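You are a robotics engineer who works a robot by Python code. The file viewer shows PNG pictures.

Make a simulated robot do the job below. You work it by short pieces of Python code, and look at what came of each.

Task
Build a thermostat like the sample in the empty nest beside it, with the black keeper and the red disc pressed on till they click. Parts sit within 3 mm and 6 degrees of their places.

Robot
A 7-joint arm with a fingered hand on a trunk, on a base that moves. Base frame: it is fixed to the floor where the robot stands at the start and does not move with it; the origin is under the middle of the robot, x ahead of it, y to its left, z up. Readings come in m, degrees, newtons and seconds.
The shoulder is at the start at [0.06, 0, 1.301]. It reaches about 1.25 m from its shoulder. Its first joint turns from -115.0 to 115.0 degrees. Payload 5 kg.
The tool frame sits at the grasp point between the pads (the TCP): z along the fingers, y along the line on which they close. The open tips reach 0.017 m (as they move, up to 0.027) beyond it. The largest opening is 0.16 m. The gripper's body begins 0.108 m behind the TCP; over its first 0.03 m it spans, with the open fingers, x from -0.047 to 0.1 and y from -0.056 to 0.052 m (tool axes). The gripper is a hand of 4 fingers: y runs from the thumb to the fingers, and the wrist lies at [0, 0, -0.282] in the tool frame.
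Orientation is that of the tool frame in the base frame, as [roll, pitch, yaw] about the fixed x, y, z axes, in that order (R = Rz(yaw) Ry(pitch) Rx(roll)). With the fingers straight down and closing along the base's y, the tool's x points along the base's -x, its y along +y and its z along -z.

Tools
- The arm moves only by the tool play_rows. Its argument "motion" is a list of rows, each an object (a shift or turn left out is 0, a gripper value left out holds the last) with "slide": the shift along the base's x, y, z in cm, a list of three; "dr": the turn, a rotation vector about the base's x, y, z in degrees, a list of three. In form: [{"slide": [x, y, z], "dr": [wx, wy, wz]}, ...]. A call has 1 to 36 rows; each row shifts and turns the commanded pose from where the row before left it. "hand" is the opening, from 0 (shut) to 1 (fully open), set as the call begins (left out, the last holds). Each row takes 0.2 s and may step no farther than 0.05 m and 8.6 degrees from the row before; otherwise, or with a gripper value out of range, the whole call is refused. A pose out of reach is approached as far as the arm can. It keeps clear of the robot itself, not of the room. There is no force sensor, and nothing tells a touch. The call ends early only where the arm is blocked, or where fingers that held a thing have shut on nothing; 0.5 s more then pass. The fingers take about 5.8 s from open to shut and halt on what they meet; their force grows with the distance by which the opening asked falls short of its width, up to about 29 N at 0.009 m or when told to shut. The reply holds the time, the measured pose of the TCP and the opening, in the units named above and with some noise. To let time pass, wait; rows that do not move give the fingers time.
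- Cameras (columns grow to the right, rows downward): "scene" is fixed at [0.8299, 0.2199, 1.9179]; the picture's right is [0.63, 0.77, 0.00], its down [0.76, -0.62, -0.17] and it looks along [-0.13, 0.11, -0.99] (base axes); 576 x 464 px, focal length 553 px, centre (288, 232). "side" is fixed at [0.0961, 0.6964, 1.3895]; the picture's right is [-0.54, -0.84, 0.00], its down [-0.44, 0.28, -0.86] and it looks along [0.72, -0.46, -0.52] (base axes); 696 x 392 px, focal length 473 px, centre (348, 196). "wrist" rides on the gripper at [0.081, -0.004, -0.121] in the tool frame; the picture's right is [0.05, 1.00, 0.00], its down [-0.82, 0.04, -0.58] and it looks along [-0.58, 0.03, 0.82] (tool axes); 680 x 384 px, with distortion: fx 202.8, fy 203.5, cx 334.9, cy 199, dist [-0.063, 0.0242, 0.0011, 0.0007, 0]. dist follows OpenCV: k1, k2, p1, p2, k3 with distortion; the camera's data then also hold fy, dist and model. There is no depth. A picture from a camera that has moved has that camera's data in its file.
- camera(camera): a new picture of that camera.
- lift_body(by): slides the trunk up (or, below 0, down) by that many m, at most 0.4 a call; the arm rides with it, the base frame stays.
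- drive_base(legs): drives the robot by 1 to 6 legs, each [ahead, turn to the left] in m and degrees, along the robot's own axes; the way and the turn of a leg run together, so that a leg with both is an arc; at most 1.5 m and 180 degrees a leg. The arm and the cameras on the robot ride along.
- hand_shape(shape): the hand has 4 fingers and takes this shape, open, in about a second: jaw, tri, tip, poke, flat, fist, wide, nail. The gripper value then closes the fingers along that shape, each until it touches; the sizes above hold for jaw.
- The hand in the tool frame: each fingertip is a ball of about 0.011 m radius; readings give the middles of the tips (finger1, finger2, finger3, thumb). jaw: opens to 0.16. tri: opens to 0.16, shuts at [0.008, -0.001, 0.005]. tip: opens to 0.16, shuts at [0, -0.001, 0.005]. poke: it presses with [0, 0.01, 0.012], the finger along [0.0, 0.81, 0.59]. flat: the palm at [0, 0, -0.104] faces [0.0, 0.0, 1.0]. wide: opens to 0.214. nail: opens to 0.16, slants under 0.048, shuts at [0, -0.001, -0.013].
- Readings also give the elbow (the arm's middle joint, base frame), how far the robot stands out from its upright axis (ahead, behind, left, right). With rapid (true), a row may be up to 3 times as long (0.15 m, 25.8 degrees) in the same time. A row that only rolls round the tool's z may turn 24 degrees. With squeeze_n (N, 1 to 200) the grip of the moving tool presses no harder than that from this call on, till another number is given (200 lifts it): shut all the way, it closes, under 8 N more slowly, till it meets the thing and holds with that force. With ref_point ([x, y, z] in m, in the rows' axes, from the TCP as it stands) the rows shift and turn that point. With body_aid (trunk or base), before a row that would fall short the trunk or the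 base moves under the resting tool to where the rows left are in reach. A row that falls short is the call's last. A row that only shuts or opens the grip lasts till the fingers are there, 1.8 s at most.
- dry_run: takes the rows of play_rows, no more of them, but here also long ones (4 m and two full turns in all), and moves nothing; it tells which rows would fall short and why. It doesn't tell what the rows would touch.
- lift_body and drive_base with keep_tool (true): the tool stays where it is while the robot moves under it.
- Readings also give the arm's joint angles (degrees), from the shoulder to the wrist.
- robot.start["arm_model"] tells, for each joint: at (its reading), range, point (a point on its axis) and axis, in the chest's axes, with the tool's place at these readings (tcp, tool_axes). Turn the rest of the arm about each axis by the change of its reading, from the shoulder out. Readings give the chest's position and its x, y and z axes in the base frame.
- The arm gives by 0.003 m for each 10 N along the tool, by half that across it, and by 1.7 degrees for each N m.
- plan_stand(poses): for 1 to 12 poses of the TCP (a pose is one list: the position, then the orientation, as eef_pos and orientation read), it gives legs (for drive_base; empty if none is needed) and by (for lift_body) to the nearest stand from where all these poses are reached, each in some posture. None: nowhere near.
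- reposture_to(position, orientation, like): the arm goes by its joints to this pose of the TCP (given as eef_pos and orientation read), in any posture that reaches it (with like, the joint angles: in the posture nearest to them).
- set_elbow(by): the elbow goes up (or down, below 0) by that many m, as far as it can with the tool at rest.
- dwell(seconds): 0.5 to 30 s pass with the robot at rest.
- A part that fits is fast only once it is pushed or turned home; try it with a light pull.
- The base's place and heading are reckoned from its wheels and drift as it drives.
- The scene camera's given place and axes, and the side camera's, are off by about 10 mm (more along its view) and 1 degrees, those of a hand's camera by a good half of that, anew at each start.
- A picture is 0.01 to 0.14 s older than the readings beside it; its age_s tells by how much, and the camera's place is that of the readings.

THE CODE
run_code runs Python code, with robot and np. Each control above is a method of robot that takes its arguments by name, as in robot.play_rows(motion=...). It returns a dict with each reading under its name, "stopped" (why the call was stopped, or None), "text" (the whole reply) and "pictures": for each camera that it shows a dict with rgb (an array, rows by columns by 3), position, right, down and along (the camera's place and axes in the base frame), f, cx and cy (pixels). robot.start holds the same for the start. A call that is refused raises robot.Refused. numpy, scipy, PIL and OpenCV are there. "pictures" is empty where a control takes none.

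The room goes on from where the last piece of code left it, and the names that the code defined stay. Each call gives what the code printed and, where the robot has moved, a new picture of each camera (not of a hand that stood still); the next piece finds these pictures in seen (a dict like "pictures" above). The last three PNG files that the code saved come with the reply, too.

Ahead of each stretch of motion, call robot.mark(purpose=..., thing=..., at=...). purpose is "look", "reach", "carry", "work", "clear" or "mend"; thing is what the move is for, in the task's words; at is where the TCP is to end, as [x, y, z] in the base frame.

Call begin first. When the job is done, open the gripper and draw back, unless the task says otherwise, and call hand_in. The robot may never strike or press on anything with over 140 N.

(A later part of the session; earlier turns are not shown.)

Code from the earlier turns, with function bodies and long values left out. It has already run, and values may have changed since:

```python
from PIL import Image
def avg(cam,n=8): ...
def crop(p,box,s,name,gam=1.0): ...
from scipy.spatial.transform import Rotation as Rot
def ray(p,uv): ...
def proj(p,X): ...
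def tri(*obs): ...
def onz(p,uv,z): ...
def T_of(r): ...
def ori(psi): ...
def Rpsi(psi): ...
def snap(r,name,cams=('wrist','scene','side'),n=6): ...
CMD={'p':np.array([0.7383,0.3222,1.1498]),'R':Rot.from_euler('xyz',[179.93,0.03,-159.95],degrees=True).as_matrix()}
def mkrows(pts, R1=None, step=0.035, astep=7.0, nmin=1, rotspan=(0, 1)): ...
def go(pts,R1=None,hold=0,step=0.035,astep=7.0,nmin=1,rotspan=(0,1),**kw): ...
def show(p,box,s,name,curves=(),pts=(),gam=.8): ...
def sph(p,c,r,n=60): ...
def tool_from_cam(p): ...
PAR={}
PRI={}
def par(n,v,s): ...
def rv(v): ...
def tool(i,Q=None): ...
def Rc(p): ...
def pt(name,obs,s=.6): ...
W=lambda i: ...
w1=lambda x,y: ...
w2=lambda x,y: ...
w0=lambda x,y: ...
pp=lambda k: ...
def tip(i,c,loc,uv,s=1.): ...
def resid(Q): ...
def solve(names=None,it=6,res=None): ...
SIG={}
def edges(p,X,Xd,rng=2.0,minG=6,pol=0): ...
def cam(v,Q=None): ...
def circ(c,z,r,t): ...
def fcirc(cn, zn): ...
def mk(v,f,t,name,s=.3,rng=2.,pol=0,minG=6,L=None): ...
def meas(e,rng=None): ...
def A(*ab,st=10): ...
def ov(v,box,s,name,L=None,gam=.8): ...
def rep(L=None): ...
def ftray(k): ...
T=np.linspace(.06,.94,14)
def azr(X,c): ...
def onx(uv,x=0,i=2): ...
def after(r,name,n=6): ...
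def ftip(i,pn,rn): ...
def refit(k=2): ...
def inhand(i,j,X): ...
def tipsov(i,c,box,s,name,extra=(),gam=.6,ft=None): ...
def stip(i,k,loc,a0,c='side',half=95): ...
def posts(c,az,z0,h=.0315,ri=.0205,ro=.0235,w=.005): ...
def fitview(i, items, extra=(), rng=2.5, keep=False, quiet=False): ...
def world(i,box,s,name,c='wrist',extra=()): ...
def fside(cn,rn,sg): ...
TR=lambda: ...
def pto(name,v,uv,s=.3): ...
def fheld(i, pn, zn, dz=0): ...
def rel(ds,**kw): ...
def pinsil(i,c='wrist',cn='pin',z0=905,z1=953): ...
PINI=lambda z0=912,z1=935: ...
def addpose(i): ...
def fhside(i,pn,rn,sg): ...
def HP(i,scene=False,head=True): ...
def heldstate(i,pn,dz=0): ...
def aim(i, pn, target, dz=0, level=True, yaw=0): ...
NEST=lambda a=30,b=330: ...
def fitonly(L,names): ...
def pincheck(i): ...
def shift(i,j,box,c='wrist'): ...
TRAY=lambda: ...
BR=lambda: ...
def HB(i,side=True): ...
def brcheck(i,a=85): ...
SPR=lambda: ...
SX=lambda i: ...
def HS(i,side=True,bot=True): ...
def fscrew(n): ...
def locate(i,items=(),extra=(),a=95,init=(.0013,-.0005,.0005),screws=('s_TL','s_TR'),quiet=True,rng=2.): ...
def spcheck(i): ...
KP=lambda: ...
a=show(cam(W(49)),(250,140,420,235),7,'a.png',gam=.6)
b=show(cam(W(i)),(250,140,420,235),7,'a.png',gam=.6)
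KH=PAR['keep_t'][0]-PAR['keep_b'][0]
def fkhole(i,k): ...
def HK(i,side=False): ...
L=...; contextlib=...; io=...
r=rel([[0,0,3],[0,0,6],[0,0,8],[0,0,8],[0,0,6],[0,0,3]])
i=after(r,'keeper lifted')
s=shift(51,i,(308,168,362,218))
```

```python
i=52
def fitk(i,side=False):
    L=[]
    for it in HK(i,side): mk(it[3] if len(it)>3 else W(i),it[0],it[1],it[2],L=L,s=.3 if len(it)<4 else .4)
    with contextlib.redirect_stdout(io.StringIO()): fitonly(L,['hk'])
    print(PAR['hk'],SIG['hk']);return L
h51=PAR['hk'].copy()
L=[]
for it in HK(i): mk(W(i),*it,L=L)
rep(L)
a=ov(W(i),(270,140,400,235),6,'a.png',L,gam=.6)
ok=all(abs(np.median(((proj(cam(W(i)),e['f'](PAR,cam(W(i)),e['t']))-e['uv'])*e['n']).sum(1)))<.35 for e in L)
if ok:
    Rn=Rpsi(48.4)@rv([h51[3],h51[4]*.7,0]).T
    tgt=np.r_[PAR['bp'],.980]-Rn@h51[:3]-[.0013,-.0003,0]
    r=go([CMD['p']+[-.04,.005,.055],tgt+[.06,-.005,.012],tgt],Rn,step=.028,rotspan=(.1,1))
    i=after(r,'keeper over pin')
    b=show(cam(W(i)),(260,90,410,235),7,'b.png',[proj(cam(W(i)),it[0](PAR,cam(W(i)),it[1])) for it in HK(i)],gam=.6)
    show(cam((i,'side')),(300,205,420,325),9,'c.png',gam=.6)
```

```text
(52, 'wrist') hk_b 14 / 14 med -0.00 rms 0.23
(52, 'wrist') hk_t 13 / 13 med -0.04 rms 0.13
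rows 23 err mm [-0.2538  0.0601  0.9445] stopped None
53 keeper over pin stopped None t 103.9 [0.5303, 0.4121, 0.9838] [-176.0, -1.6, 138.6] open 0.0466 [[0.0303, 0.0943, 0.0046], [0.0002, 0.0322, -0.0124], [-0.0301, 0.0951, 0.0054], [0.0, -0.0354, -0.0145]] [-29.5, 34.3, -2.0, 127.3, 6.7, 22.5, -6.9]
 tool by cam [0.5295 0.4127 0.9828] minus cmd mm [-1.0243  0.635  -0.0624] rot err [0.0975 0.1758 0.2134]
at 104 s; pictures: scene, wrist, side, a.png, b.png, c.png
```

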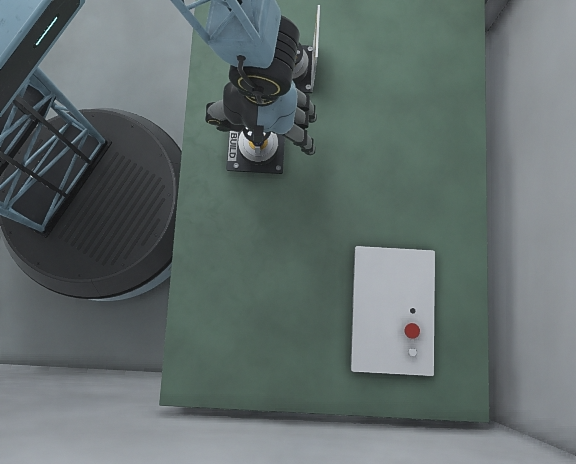

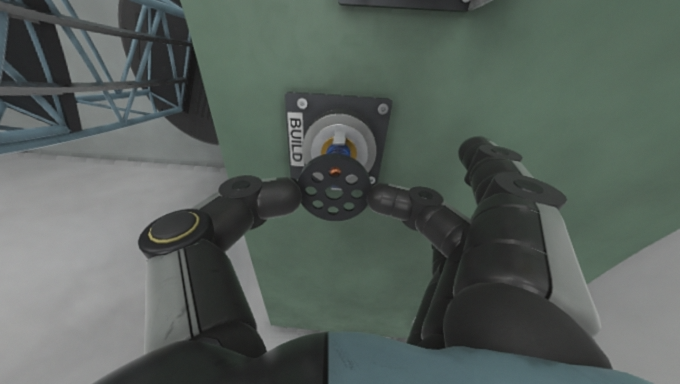

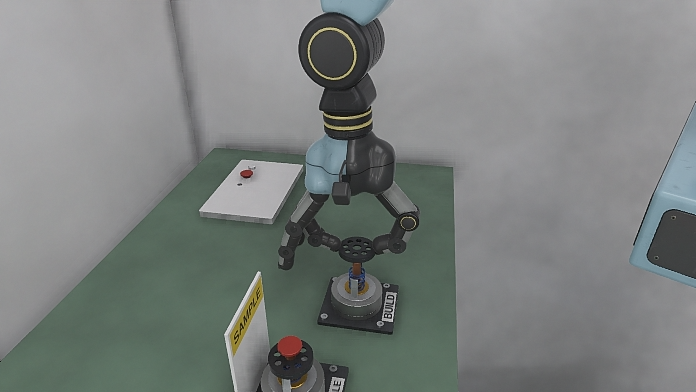

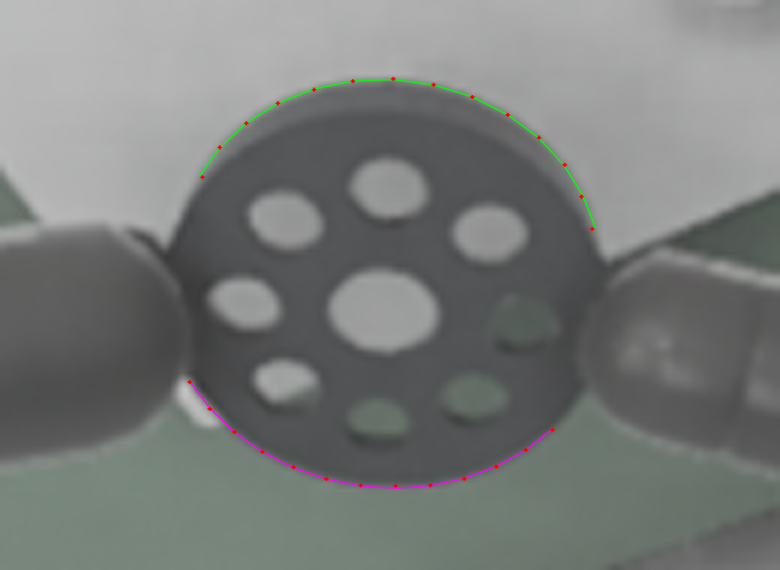

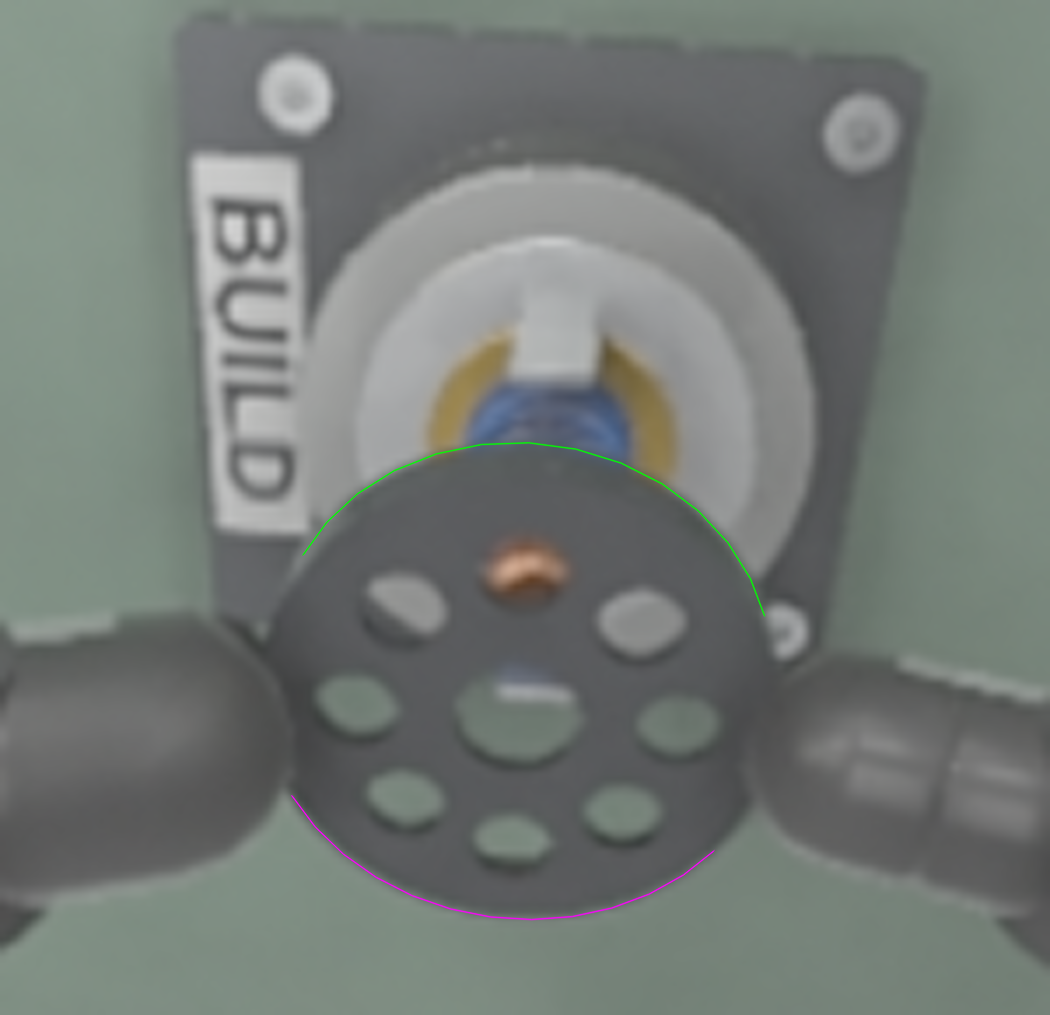

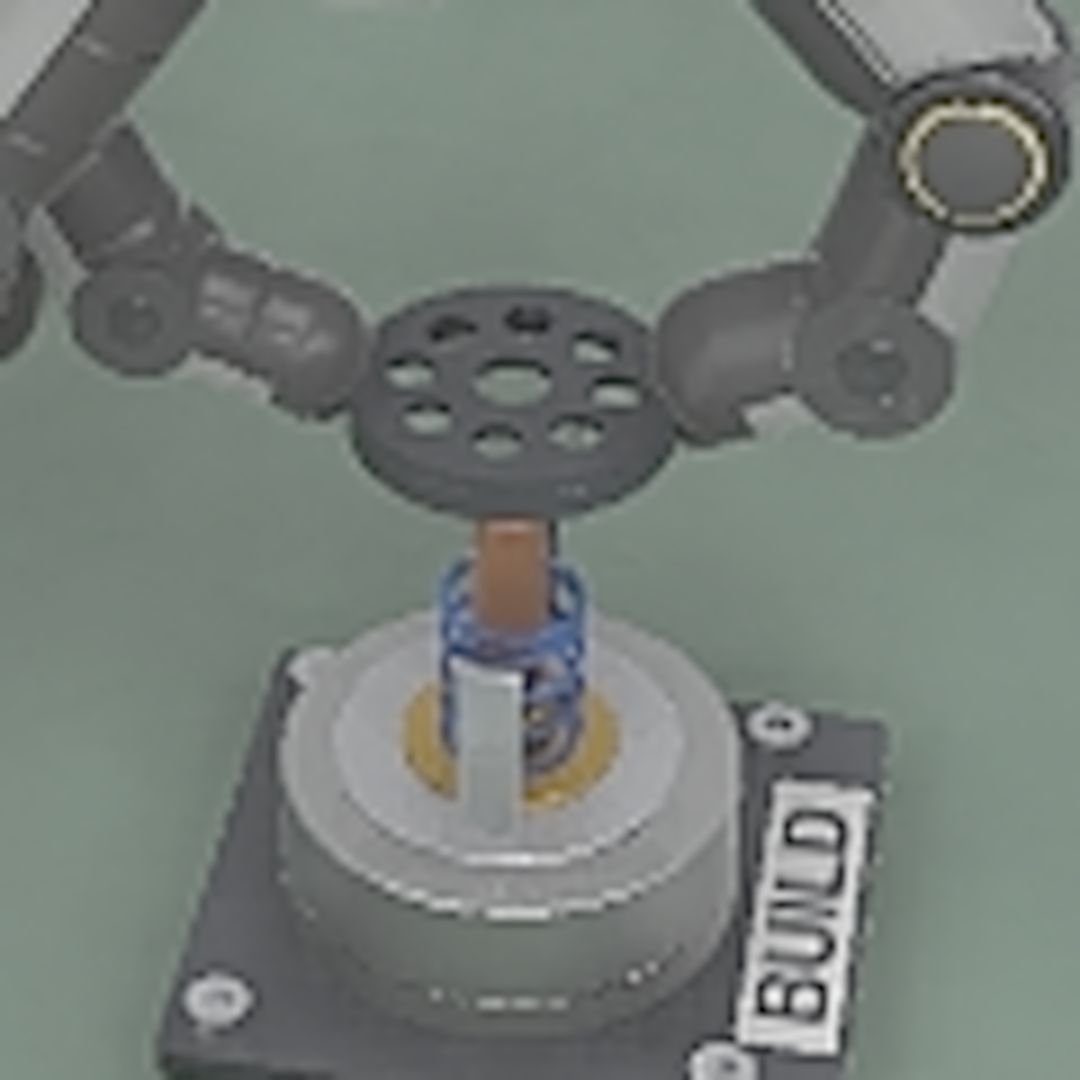

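```python
PRI['hk']=(h51.copy(),np.array([.001,.001,.001,1,1]))
KS=((105,255),(-55,55))
def kcheck(i,a=85,extra=()):
    L=locate(i,HK(i,KS),list(extra),a=a,init=(.001,0,.0008))
    c,ax=heldstate(i,'hk',-.007);print('hole minus pin',(c[:2]-PAR['bp'])*1000,'bottom z',c[2]-.007)
    rep([e for e in L if e['name'][:2]=='hk'])
    ov(W(i),(260,90,410,235),7,'a.png',L,gam=.6);ov((i,'side'),(300,215,420,325),9,'b.png',L,gam=.6);return c
c=kcheck(53,extra=['hk'])
p1,R1=aim(53,'hk',np.r_[PAR['bp'],.9695],dz=-.007);print((p1-CMD['p'])*1000,Rot.from_matrix(R1@CMD['R'].T).as_rotvec(degrees=True))
p1[:2]=CMD['p'][:2]+.6*(p1-CMD['p'])[:2]
r=go([p1],R1,step=.008)
i=after(r,'keeper just over pin');c=kcheck(i,95)
```

```text
rms 0.566782208463671
tool [0.5321 0.4115 0.984 ] minus cmd [ 1.5498 -0.5688  1.1588]
hk [-0.0005 -0.0005  0.002  -3.7523 -0.411 ] [0.0002 0.0001 0.0003 0.4995 0.3913]
held [0.5321 0.4106 0.9891] minus bh mm [-0.0971 -0.0735] axis down [-0.0163  0.0093 -0.9998] tilt 1.0738148308991238 tool-cmd [ 1.5498 -0.5688  1.1588]
hole minus pin [-0.0531  0.1142] bottom z 0.9820809685636207
(53, 'wrist') hk_b 12 / 14 med -0.05 rms 0.17
(53, 'wrist') hk_t 13 / 13 med -0.01 rms 0.11
(53, 'side') hk_b 16 / 16 med -0.06 rms 0.31
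(53, 'side') hk_t 12 / 12 med 0.02 rms 0.11
[  0.1356  -0.1613 -19.5889] [-0.5317 -0.9329 -0.    ]
rows 4 err mm [-0.2351 -1.6432  1.8334] stopped None
54 keeper just over pin stopped None t 105.2 [0.5304, 0.4103, 0.9651] [-176.4, 0.0, 138.4] open 0.0423 [[0.0303, 0.0943, 0.0046], [0.0002, 0.0322, -0.0124], [-0.0301, 0.0951, 0.0054], [0.0, -0.0354, -0.0145]] [-31.4, 36.5, -3.2, 127.4, 6.1, 19.7, -5.4]
 tool by cam [0.5309 0.4122 0.9636] minus cmd mm [0.2815 0.2117 0.3793] rot err [ 0.0943 -0.341   0.1222]
rms 0.6358250235158418
tool [0.5322 0.4115 0.9647] minus cmd [ 1.5347 -0.4104  1.455 ]
held [0.5321 0.4107 0.9698] minus bh mm [-0.16    0.0399] axis down [ 0.0089 -0.0009 -1.    ] tilt 0.5151574152230228 tool-cmd [ 1.5347 -0.4104  1.455 ]
hole minus pin [-0.1159  0.2276] bottom z 0.9627963223798044
(54, 'wrist') hk_b 11 / 14 med 0.03 rms 0.46
(54, 'wrist') hk_t 13 / 13 med -0.09 rms 0.14
(54, 'side') hk_b 14 / 16 med 0.02 rms 0.36
(54, 'side') hk_t 12 / 12 med 0.11 rms 0.13
at 105 s; pictures: scene, wrist, side, a.png, b.png
```

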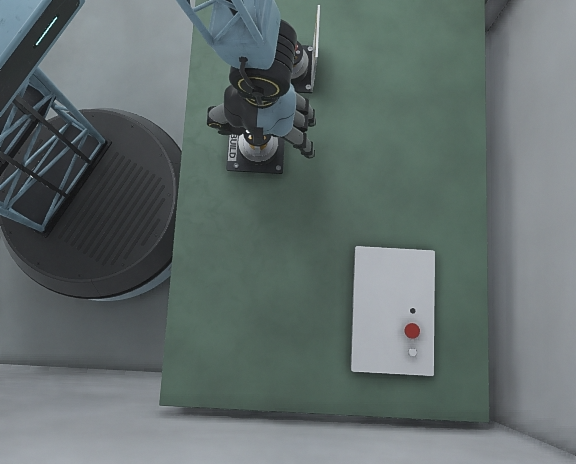

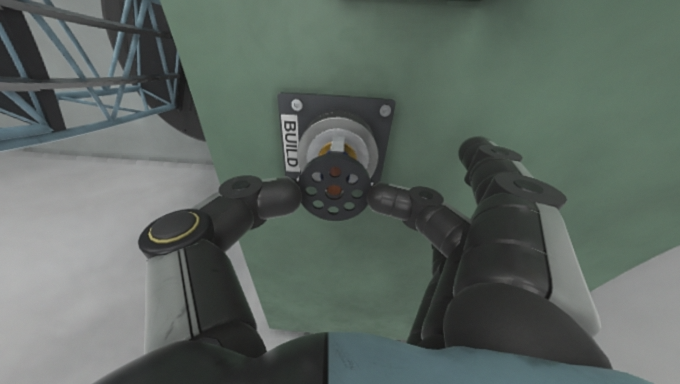

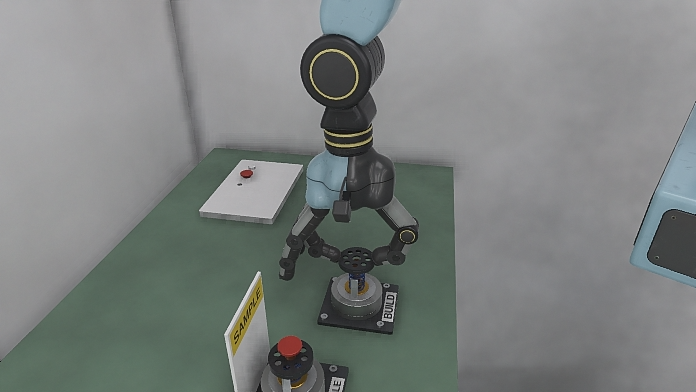

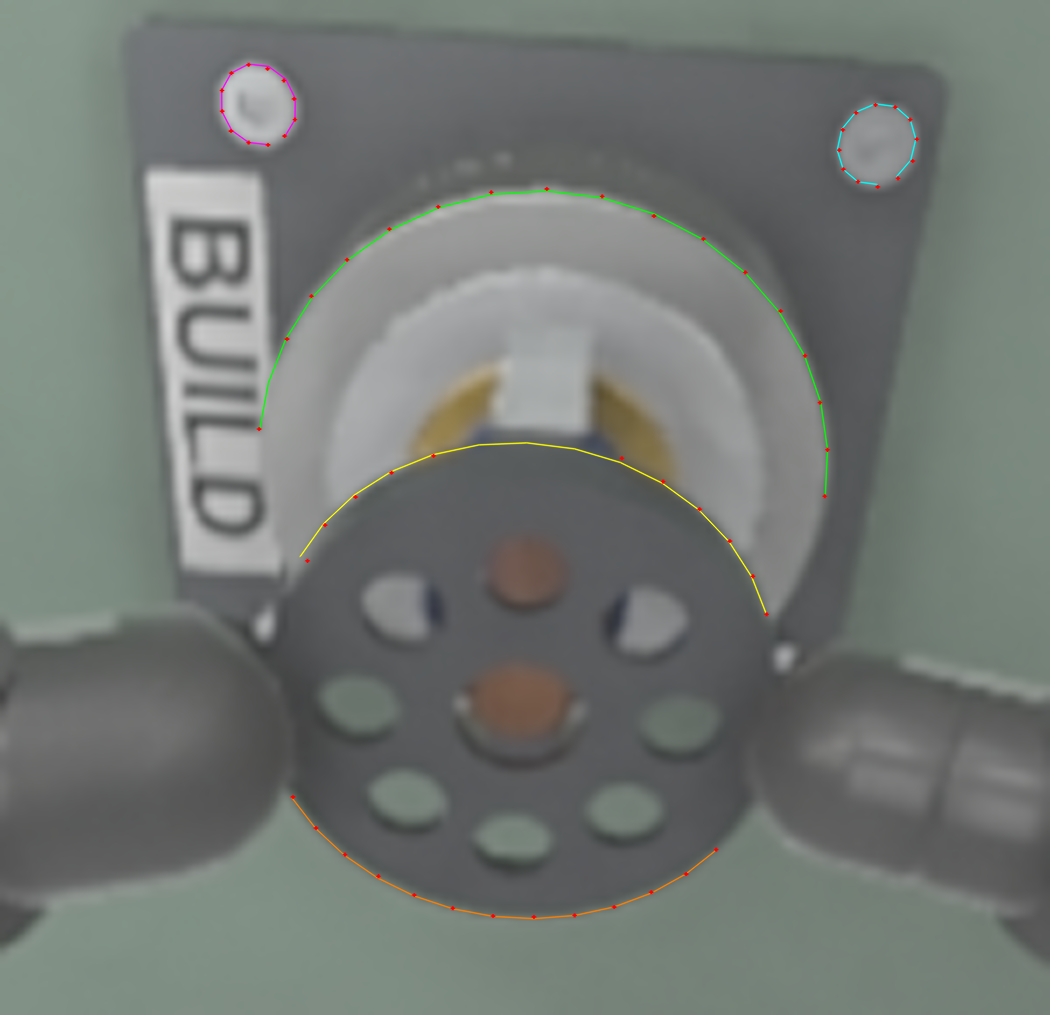

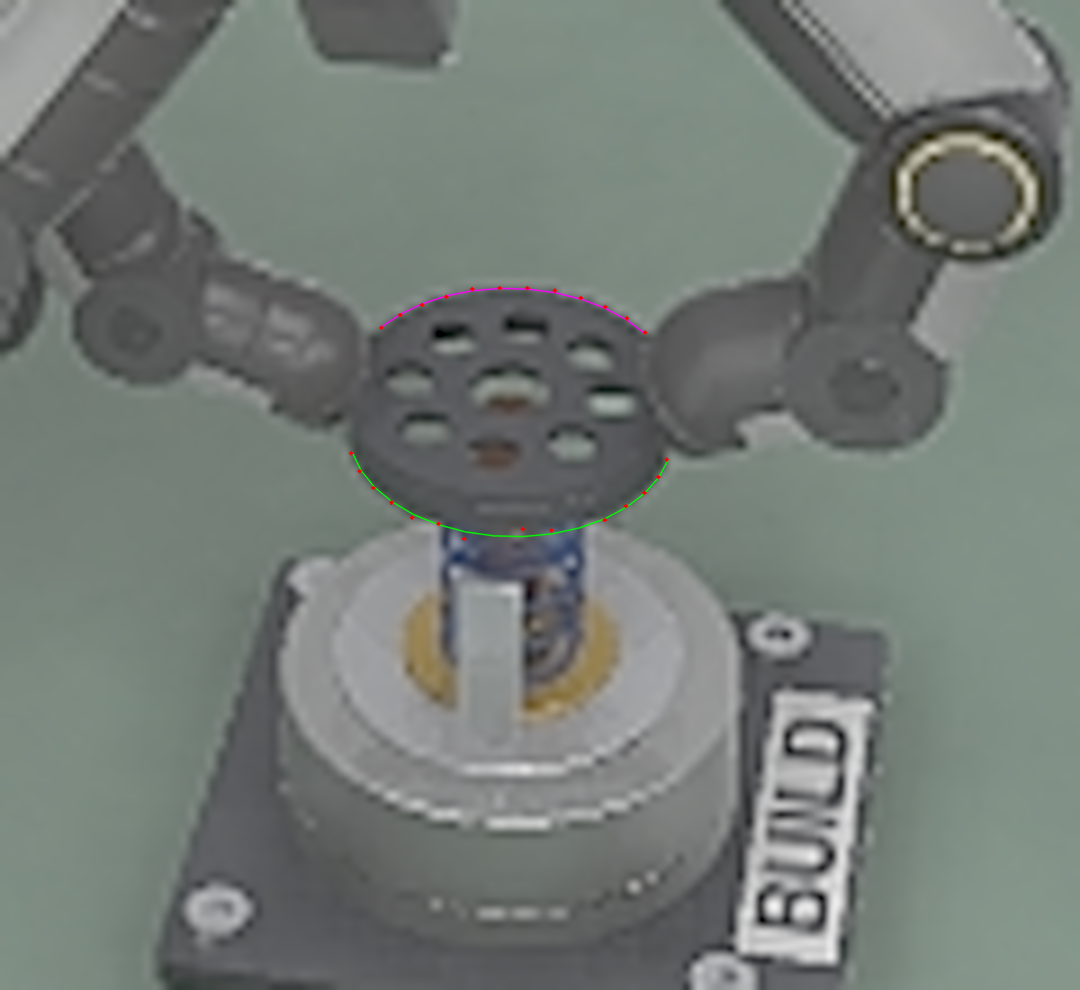

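```python
r=rel([[0,0,-2],[0,0,-2],[0,0,-2],[0,0,-3],[0,0,-3]])
i=after(r,'keeper on stem');c=kcheck(i,105)
```

```text
err mm [-0.5351  0.3568  2.4334] stopped None
55 keeper on stem stopped None t 106.6 [0.5301, 0.4123, 0.9537] [-176.4, 0.0, 138.4] open 0.0408 [[0.0303, 0.0943, 0.0046], [-0.0006, 0.0315, -0.0112], [-0.0301, 0.0951, 0.0054], [-0.0002, -0.0338, -0.014]] [-31.3, 37.9, -3.0, 127.1, 6.2, 18.6, -5.5]
 tool by cam [0.5318 0.4137 0.9518] minus cmd mm [1.1237 1.7568 0.5225] rot err [-0.0196 -0.273   0.1074]
rms 1.2927434466314887
tool [0.5325 0.4121 0.9512] minus cmd [ 1.8839  0.1139 -0.0869]
held [0.5324 0.4112 0.9563] minus bh mm [0.1981 0.5751] axis down [ 0.0072 -0.0031 -1.    ] tilt 0.44794184770784806 tool-cmd [ 1.8839  0.1139 -0.0869]
hole minus pin [0.2422 0.7629] bottom z 0.9492563312941501
(55, 'wrist') hk_b 5 / 14 med 0.22 rms 0.75
(55, 'wrist') hk_t none
(55, 'side') hk_b 11 / 16 med 0.22 rms 0.79
(55, 'side') hk_t 11 / 12 med -0.51 rms 0.53
at 107 s; pictures: scene, wrist, side, a.png, b.png
```

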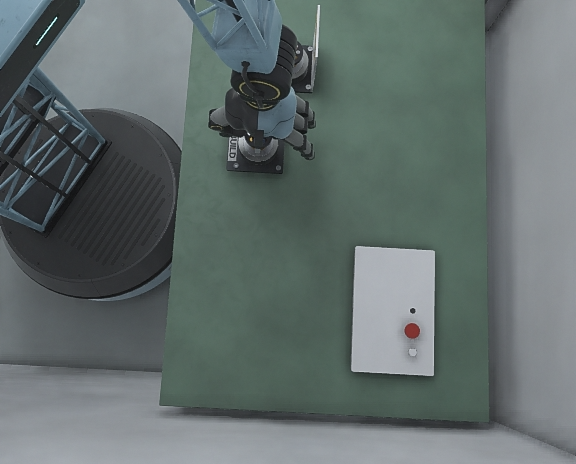

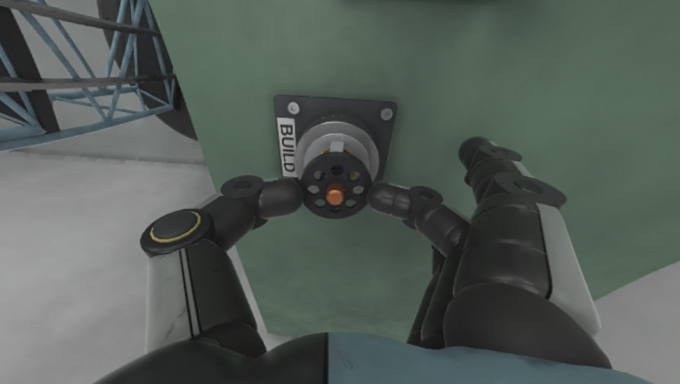

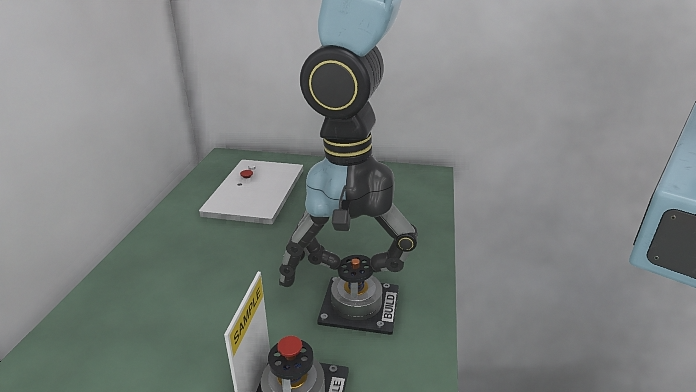

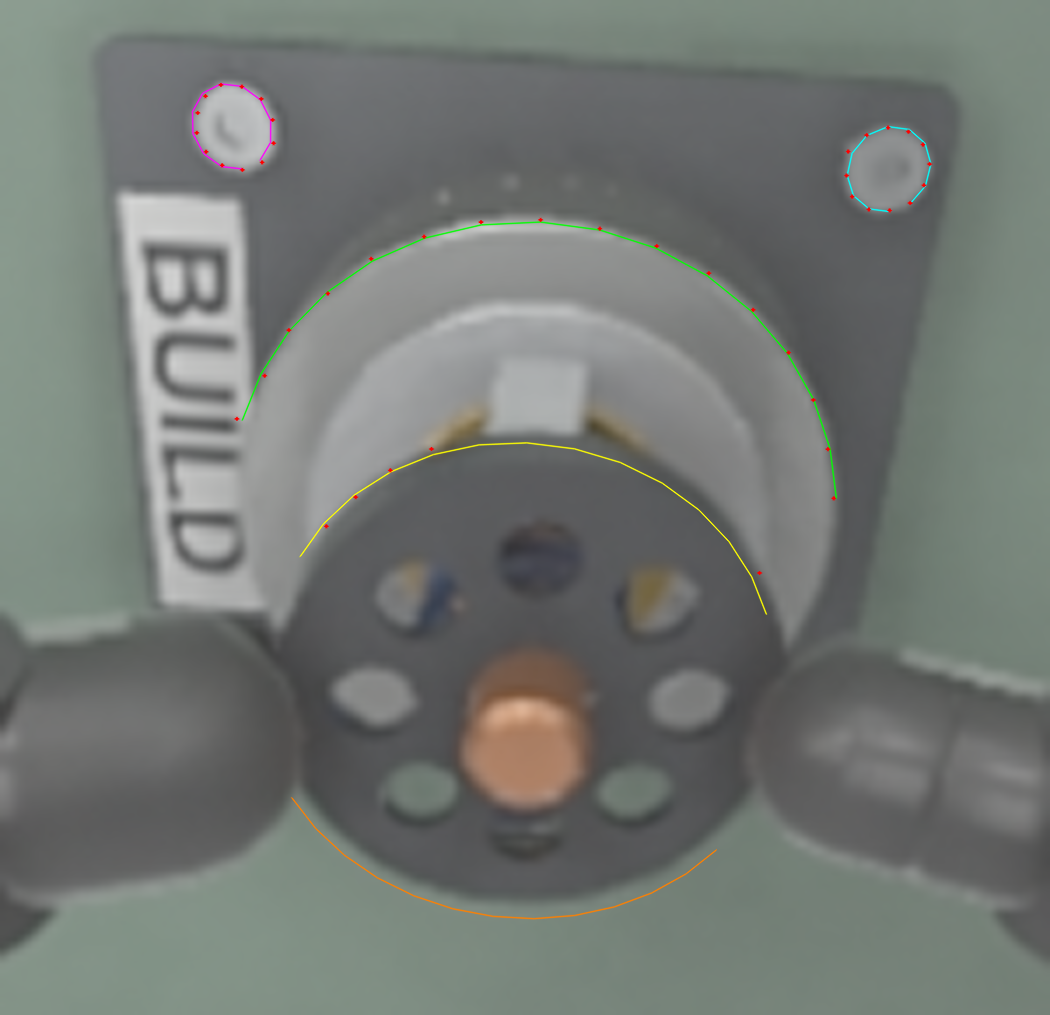

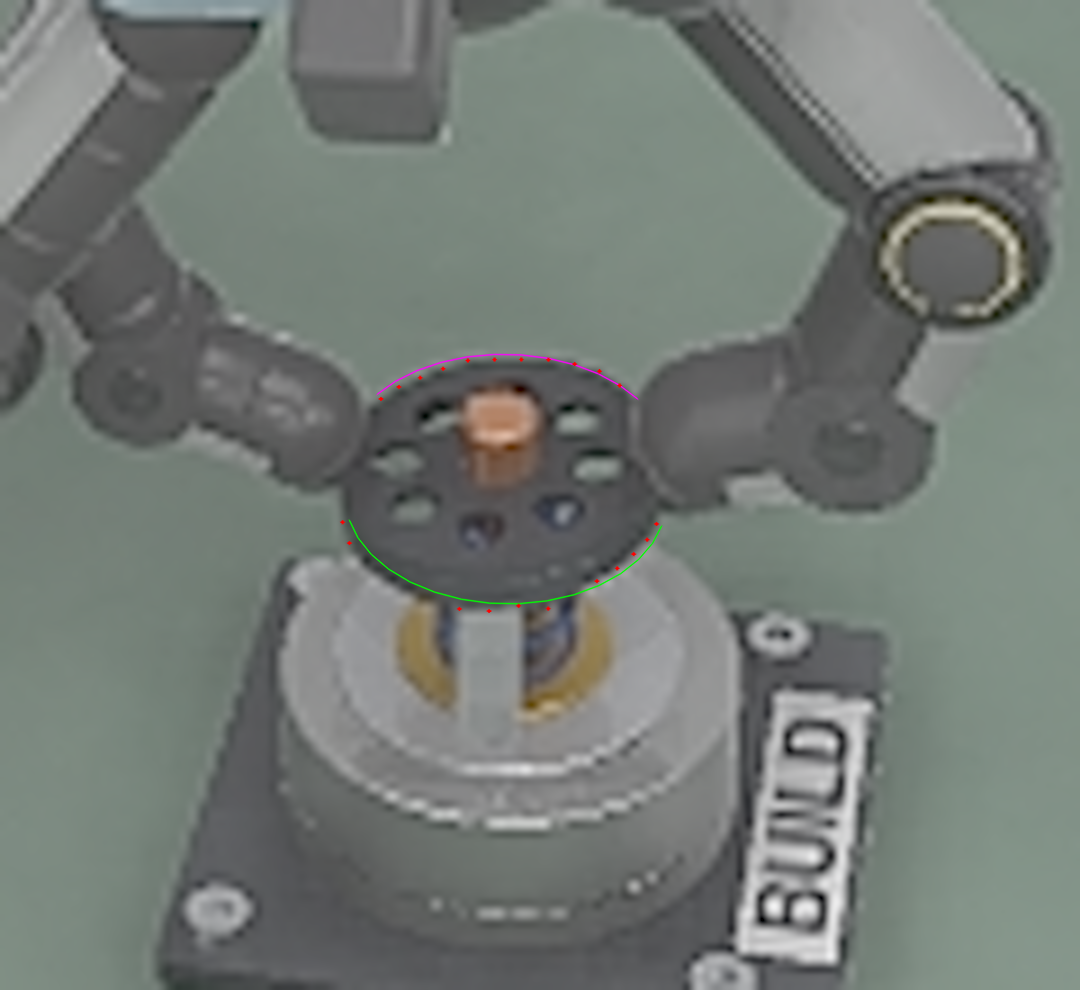

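```python
PRI['hk']=(np.array([0,.001,.004,0,0]),np.array([.003,.003,.003,6,6]));PAR['hk'][:]=[0,.001,.004,0,0]
par('bb',[.5328,.411],1);par('bb_t',[.918,.0179],[.002,.0001]);par('bp2',[.533,.412],1);par('bp2_t',[.9655,.0056],[.002,.0001])
def kfull(i,a=105):
    L=locate(i,HK(i,KS)+[(fcirc('bb','bb_t'),A(-130,-80,80,165),'bb',(i,'side')),(fcirc('bp2','bp2_t'),A(-100,100,st=16),'bp_t'),(fcirc('bp2','bp2_t'),A(-100,100,st=20),'bp_t',(i,'side')),(fcirc('bh','bh_o'),A(-100,-75,75,100,st=5),'bh',(i,'side'))],['hk','bb','bp2','bp2_t'],a=a,init=(.001,0,.0008),rng=2.5)
    c,ax=heldstate(i,'hk');print('pin-bh',(PAR['bp2']-PAR['bh'])*1000,'brass-bh',(PAR['bb']-PAR['bh'])*1000)
    rep([e for e in L if e['name'][:2] in('hk','bh','bb')])
    ov(W(i),(260,90,410,235),7,'a.png',L,gam=.6);ov((i,'side'),(300,215,420,325),9,'b.png',L,gam=.6);return c
c=kfull(55)
```

```text
rms 0.6044188927856147
tool [0.5321 0.4122 0.9533] minus cmd [1.4853 0.2601 2.0088]
hk [-0.0008  0.0003  0.0051  2.5556 -2.0241] [0.0002 0.0001 0.0004 0.6561 0.5024]
bb [0.5318 0.4117] [0.0004 0.0003]
bp2 [0.5326 0.4122] [0.0005 0.0004]
bp2_t [0.966  0.0056] [0.0007 0.0001]
held [0.5327 0.4116 0.9482] minus bh mm [0.4915 0.9771] axis down [-0.0436 -0.103  -0.9937] tilt 6.421268010496145 tool-cmd [1.4853 0.2601 2.0088]
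pin-bh [0.3092 1.5743] brass-bh [-0.465  1.031]
(55, 'wrist') hk_b 13 / 14 med -0.02 rms 0.22
(55, 'wrist') hk_t 13 / 13 med -0.05 rms 0.13
(55, 'side') hk_b 13 / 16 med -0.02 rms 0.38
(55, 'side') hk_t 12 / 12 med 0.04 rms 0.33
(55, 'side') bb 14 / 15 med -0.03 rms 0.10
(55, 'side') bh 12 / 12 med 0.13 rms 0.31
at 107 s; pictures: a.png, b.png
```

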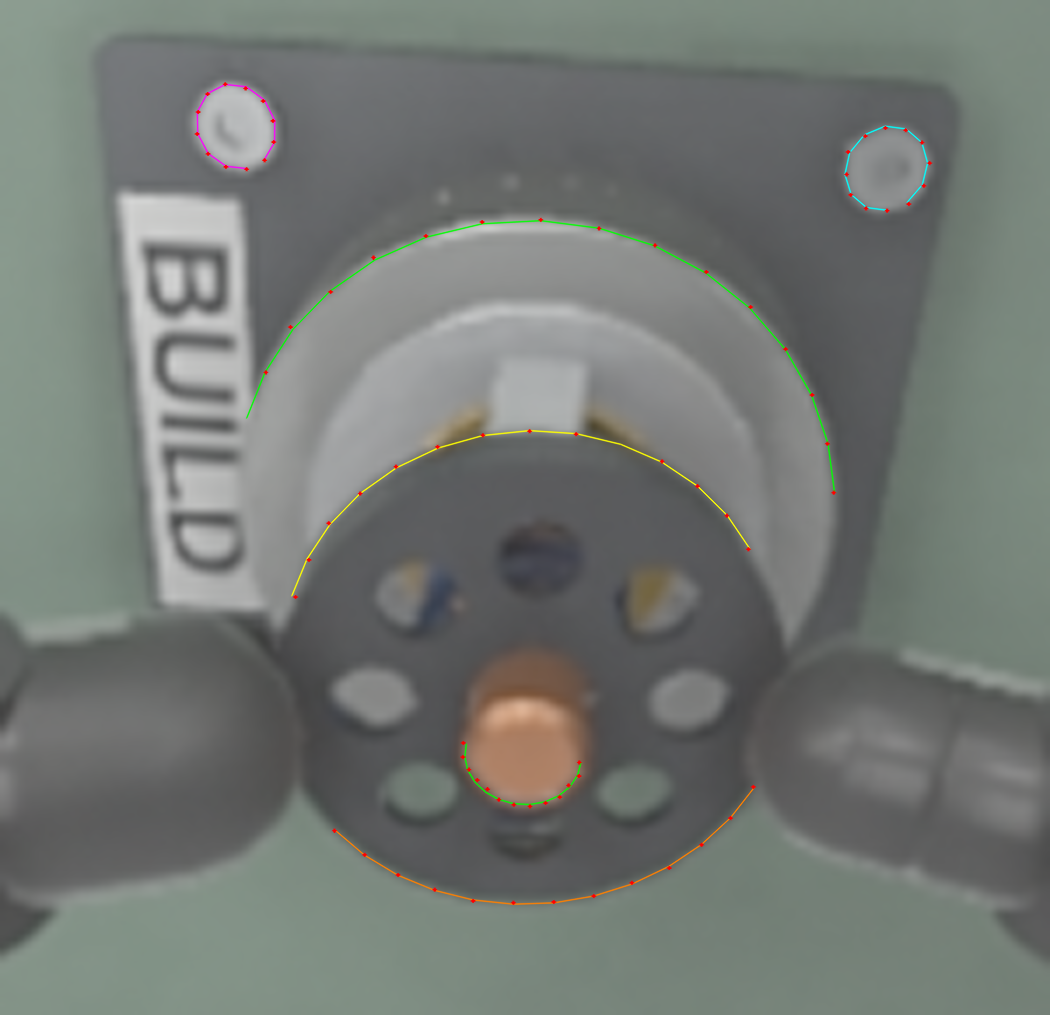

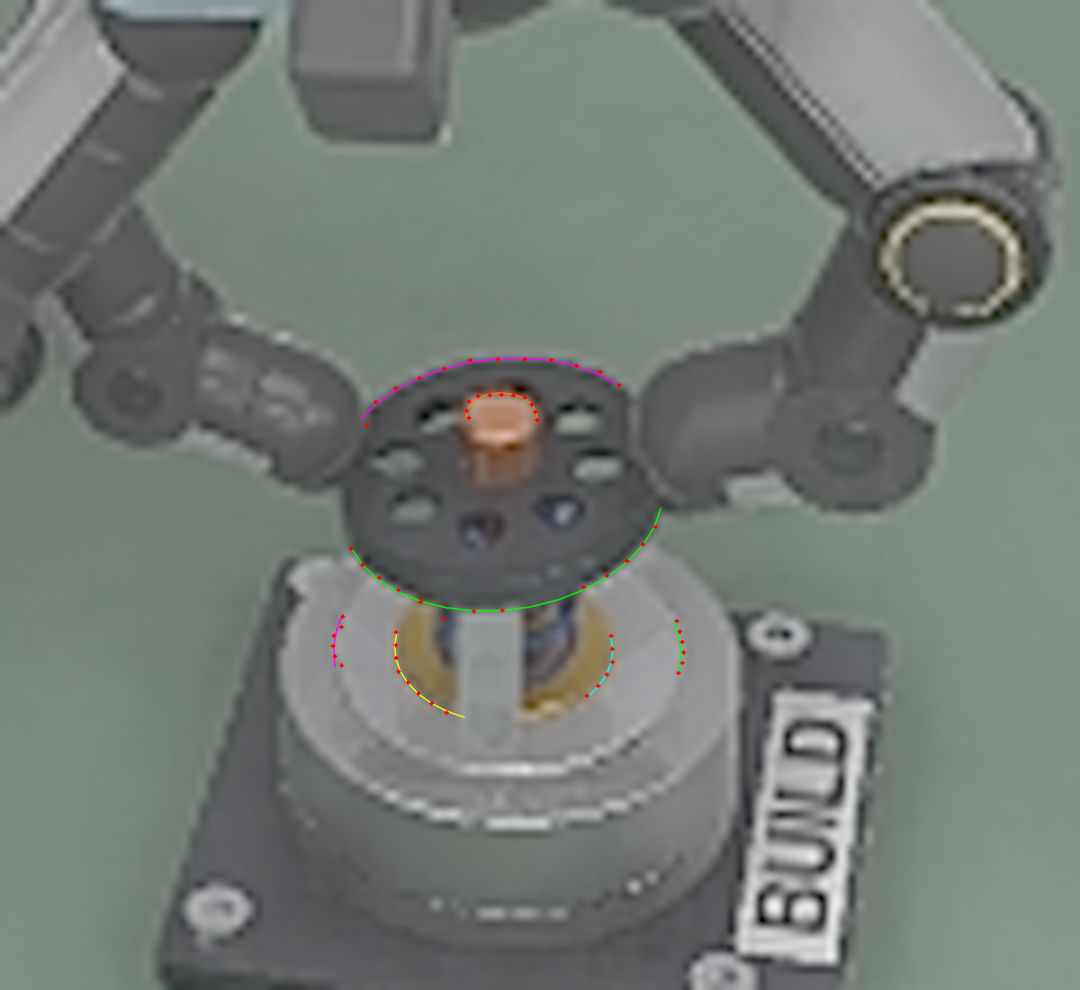

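```python
t,R=tool(55);c=t+R@PAR['hk'][:3]
R1=Rpsi(48.4)@rv([-1,0,0]);D=R1@CMD['R'].T
tn=np.r_[PAR['bh']+[.0001,.0002],.9475]-D@(c-t);p1=CMD['p']+tn-t;print((p1-CMD['p'])*1000)
r=go([p1],R1,nmin=3)
i=after(r,'keeper levelled');c=kfull(i)
```

```text
[-0.6777 -1.0783 -0.7116]
rows 3 err mm [ 0.5426 -1.5649  0.745 ] stopped None
56 keeper levelled stopped None t 107.7 [0.5305, 0.4093, 0.9513] [179.0, -0.3, 138.5] open 0.0408 [[0.0303, 0.0943, 0.0046], [-0.0006, 0.0315, -0.0112], [-0.0301, 0.0951, 0.0054], [-0.0002, -0.0338, -0.014]] [-30.2, 36.9, -1.9, 130.4, 6.6, 11.8, -6.1]
 tool by cam [0.5301 0.4115 0.952 ] minus cmd mm [0.1627 0.6059 1.4764] rot err [0.0623 0.0858 0.1065]
rms 0.5893065172071253
tool [0.5308 0.4103 0.9524] minus cmd [ 0.8503 -0.6132  1.8858]
hk [-0.0008  0.0003  0.0049  2.347  -2.349 ] [0.0002 0.0001 0.0004 0.6688 0.4952]
bb [0.5317 0.4115] [0.0004 0.0003]
bp2 [0.5316 0.4106] [0.0006 0.0004]
bp2_t [0.9656 0.0057] [0.0008 0.0001]
held [0.5316 0.41   0.9475] minus bh mm [-0.6232 -0.6408] axis down [ 0.0132 -0.0429 -0.999 ] tilt 2.5742103614329834 tool-cmd [ 0.8503 -0.6132  1.8858]
pin-bh [-0.6373 -0.0936] brass-bh [-0.5719  0.8347]
(56, 'wrist') hk_b 12 / 14 med -0.05 rms 0.33
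(56, 'wrist') hk_t 13 / 13 med -0.06 rms 0.12
(56, 'side') hk_b 15 / 16 med -0.03 rms 0.23
(56, 'side') hk_t 12 / 12 med 0.09 rms 0.24
(56, 'side') bb 14 / 15 med -0.08 rms 0.14
(56, 'side') bh 12 / 12 med 0.07 rms 0.28
at 108 s; pictures: scene, wrist, side, a.png, b.png
```

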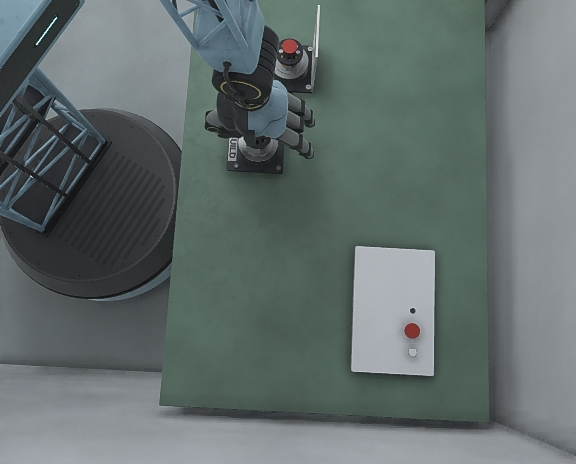

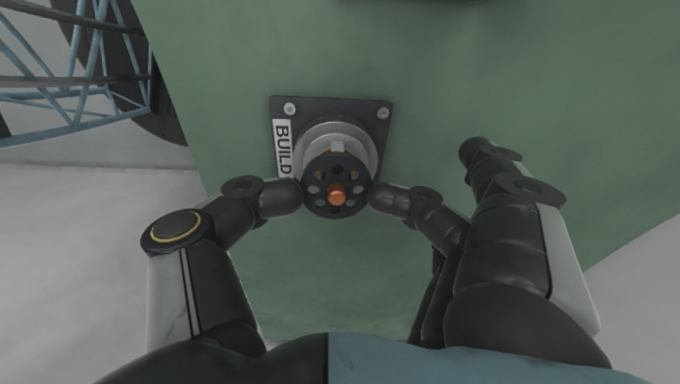

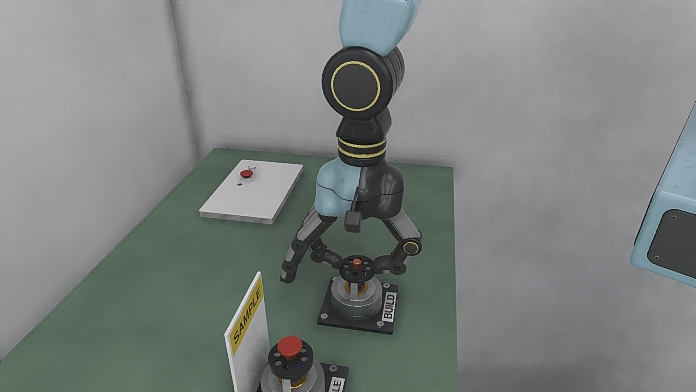

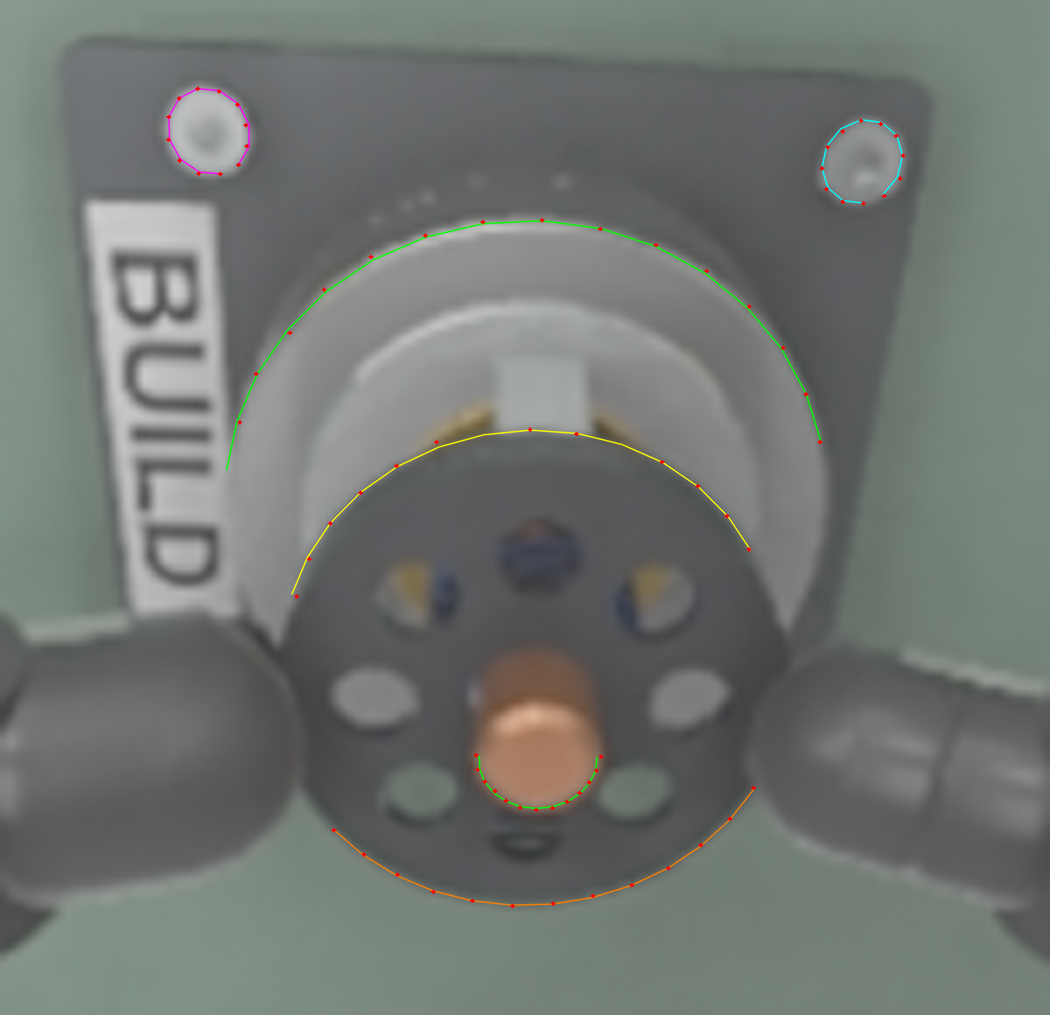

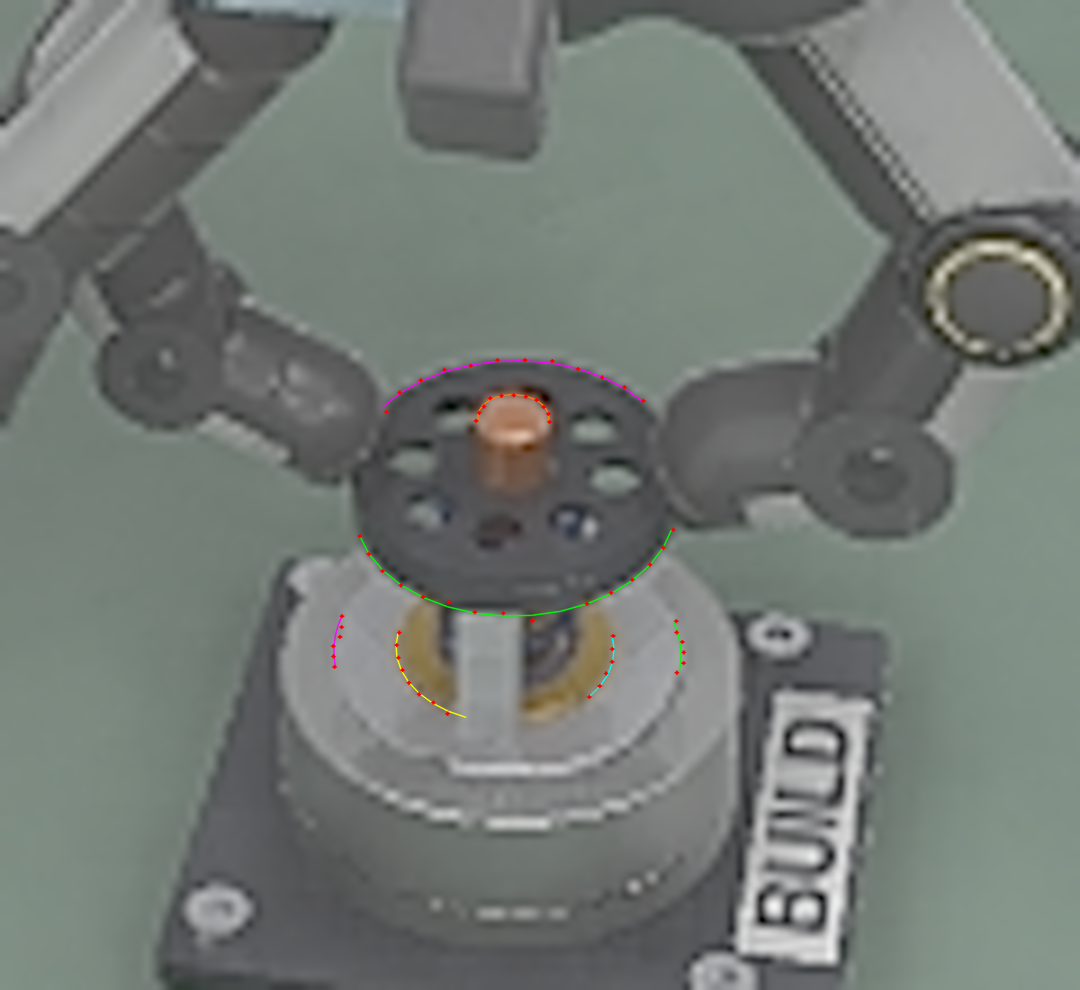

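```python
r=rel([[.3,.35,-1],[0,0,-1]])
i=after(r,'keeper lowered');c=kfull(i)
r=robot.play_rows(motion=[{'slide':[0,0,0]}],hand=.047/.16)
PRI['hk']=(PAR['hk'].copy(),np.array([.003,.003,.005,6,6]))
i=after(r,'keeper released');c=kfull(i)
print(PAR['s_keep'],PAR['s_keepb'])
```

```text
err mm [-0.4574 -0.1149  0.245 ] stopped None
57 keeper lowered stopped None t 108.3 [0.5298, 0.4111, 0.9488] [179.1, -0.3, 138.5] open 0.0407 [[0.0303, 0.0943, 0.0046], [-0.0006, 0.0315, -0.0112], [-0.0301, 0.0951, 0.0054], [-0.0002, -0.0338, -0.014]] [-30.2, 37.3, -1.8, 130.2, 6.6, 11.7, -6.1]
 tool by cam [0.5302 0.4115 0.9482] minus cmd mm [-0.0926  0.266  -0.3345] rot err [-0.071   0.1089  0.0982]
rms 0.6295339742781286
tool [0.5315 0.411  0.9496] minus cmd [ 1.2089 -0.2606  1.0381]
hk [-0.0004  0.0002  0.0047  2.0937 -0.0004] [0.0002 0.0001 0.0004 0.6092 0.4645]
bb [0.5315 0.4113] [0.0004 0.0003]
bp2 [0.5317 0.4108] [0.0006 0.0005]
bp2_t [0.9658 0.0057] [0.0008 0.0001]
held [0.532  0.4109 0.9449] minus bh mm [-0.2723  0.2016] axis down [-0.0151 -0.015  -0.9998] tilt 1.2213959397610166 tool-cmd [ 1.2089 -0.2606  1.0381]
pin-bh [-0.5852  0.1019] brass-bh [-0.7262  0.614 ]
(57, 'wrist') hk_b 14 / 14 med -0.01 rms 0.41
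(57, 'wrist') hk_t 13 / 13 med -0.08 rms 0.12
(57, 'side') hk_b 15 / 16 med -0.05 rms 0.18
(57, 'side') hk_t 11 / 12 med 0.08 rms 0.34
(57, 'side') bb 14 / 15 med -0.06 rms 0.13
(57, 'side') bh 12 / 12 med 0.01 rms 0.37
58 keeper released stopped None t 109.7 [0.5298, 0.4115, 0.949] [179.1, -0.3, 138.5] open 0.048 [[0.0296, 0.1234, -0.0128], [0.0, 0.0336, -0.0121], [-0.03, 0.1217, -0.0124], [-0.0001, -0.0355, -0.0143]] [-30.2, 37.3, -1.9, 130.2, 6.6, 11.7, -6.1]
 tool by cam [0.5303 0.4119 0.9484] minus cmd mm [-0.0027  0.6389 -0.1166] rot err [-0.0421  0.0706  0.109 ]
rms 0.6328647155011833
tool [0.5315 0.4114 0.95  ] minus cmd [1.2369 0.1591 1.4051]
hk [-0.0008 -0.0002  0.0052  0.9693 -0.1904] [0.0002 0.0001 0.0004 0.6116 0.4577]
bb [0.5317 0.4112] [0.0004 0.0002]
bp2 [0.5321 0.4101] [0.0006 0.0005]
bp2_t [0.9652 0.0056] [0.0008 0.0001]
held [0.532  0.4108 0.9447] minus bh mm [-0.2092  0.0957] axis down [ 0.0007 -0.0023 -1.    ] tilt 0.13595754676990238 tool-cmd [1.2369 0.1591 1.4051]
pin-bh [-0.1891 -0.5349] brass-bh [-0.5682  0.5361]
(58, 'wrist') hk_b 14 / 14 med -0.05 rms 0.44
(58, 'wrist') hk_t 13 / 13 med -0.04 rms 0.11
(58, 'side') hk_b 15 / 16 med -0.01 rms 0.14
(58, 'side') hk_t 12 / 12 med 0.05 rms 0.12
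(58, 'side') bb 15 / 15 med -0.00 rms 0.23
(58, 'side') bh 12 / 12 med -0.01 rms 0.38
[0.9526 0.026 ] [0.9442 0.0258]
at 110 s; pictures: scene, wrist, side, a.png, b.png
```

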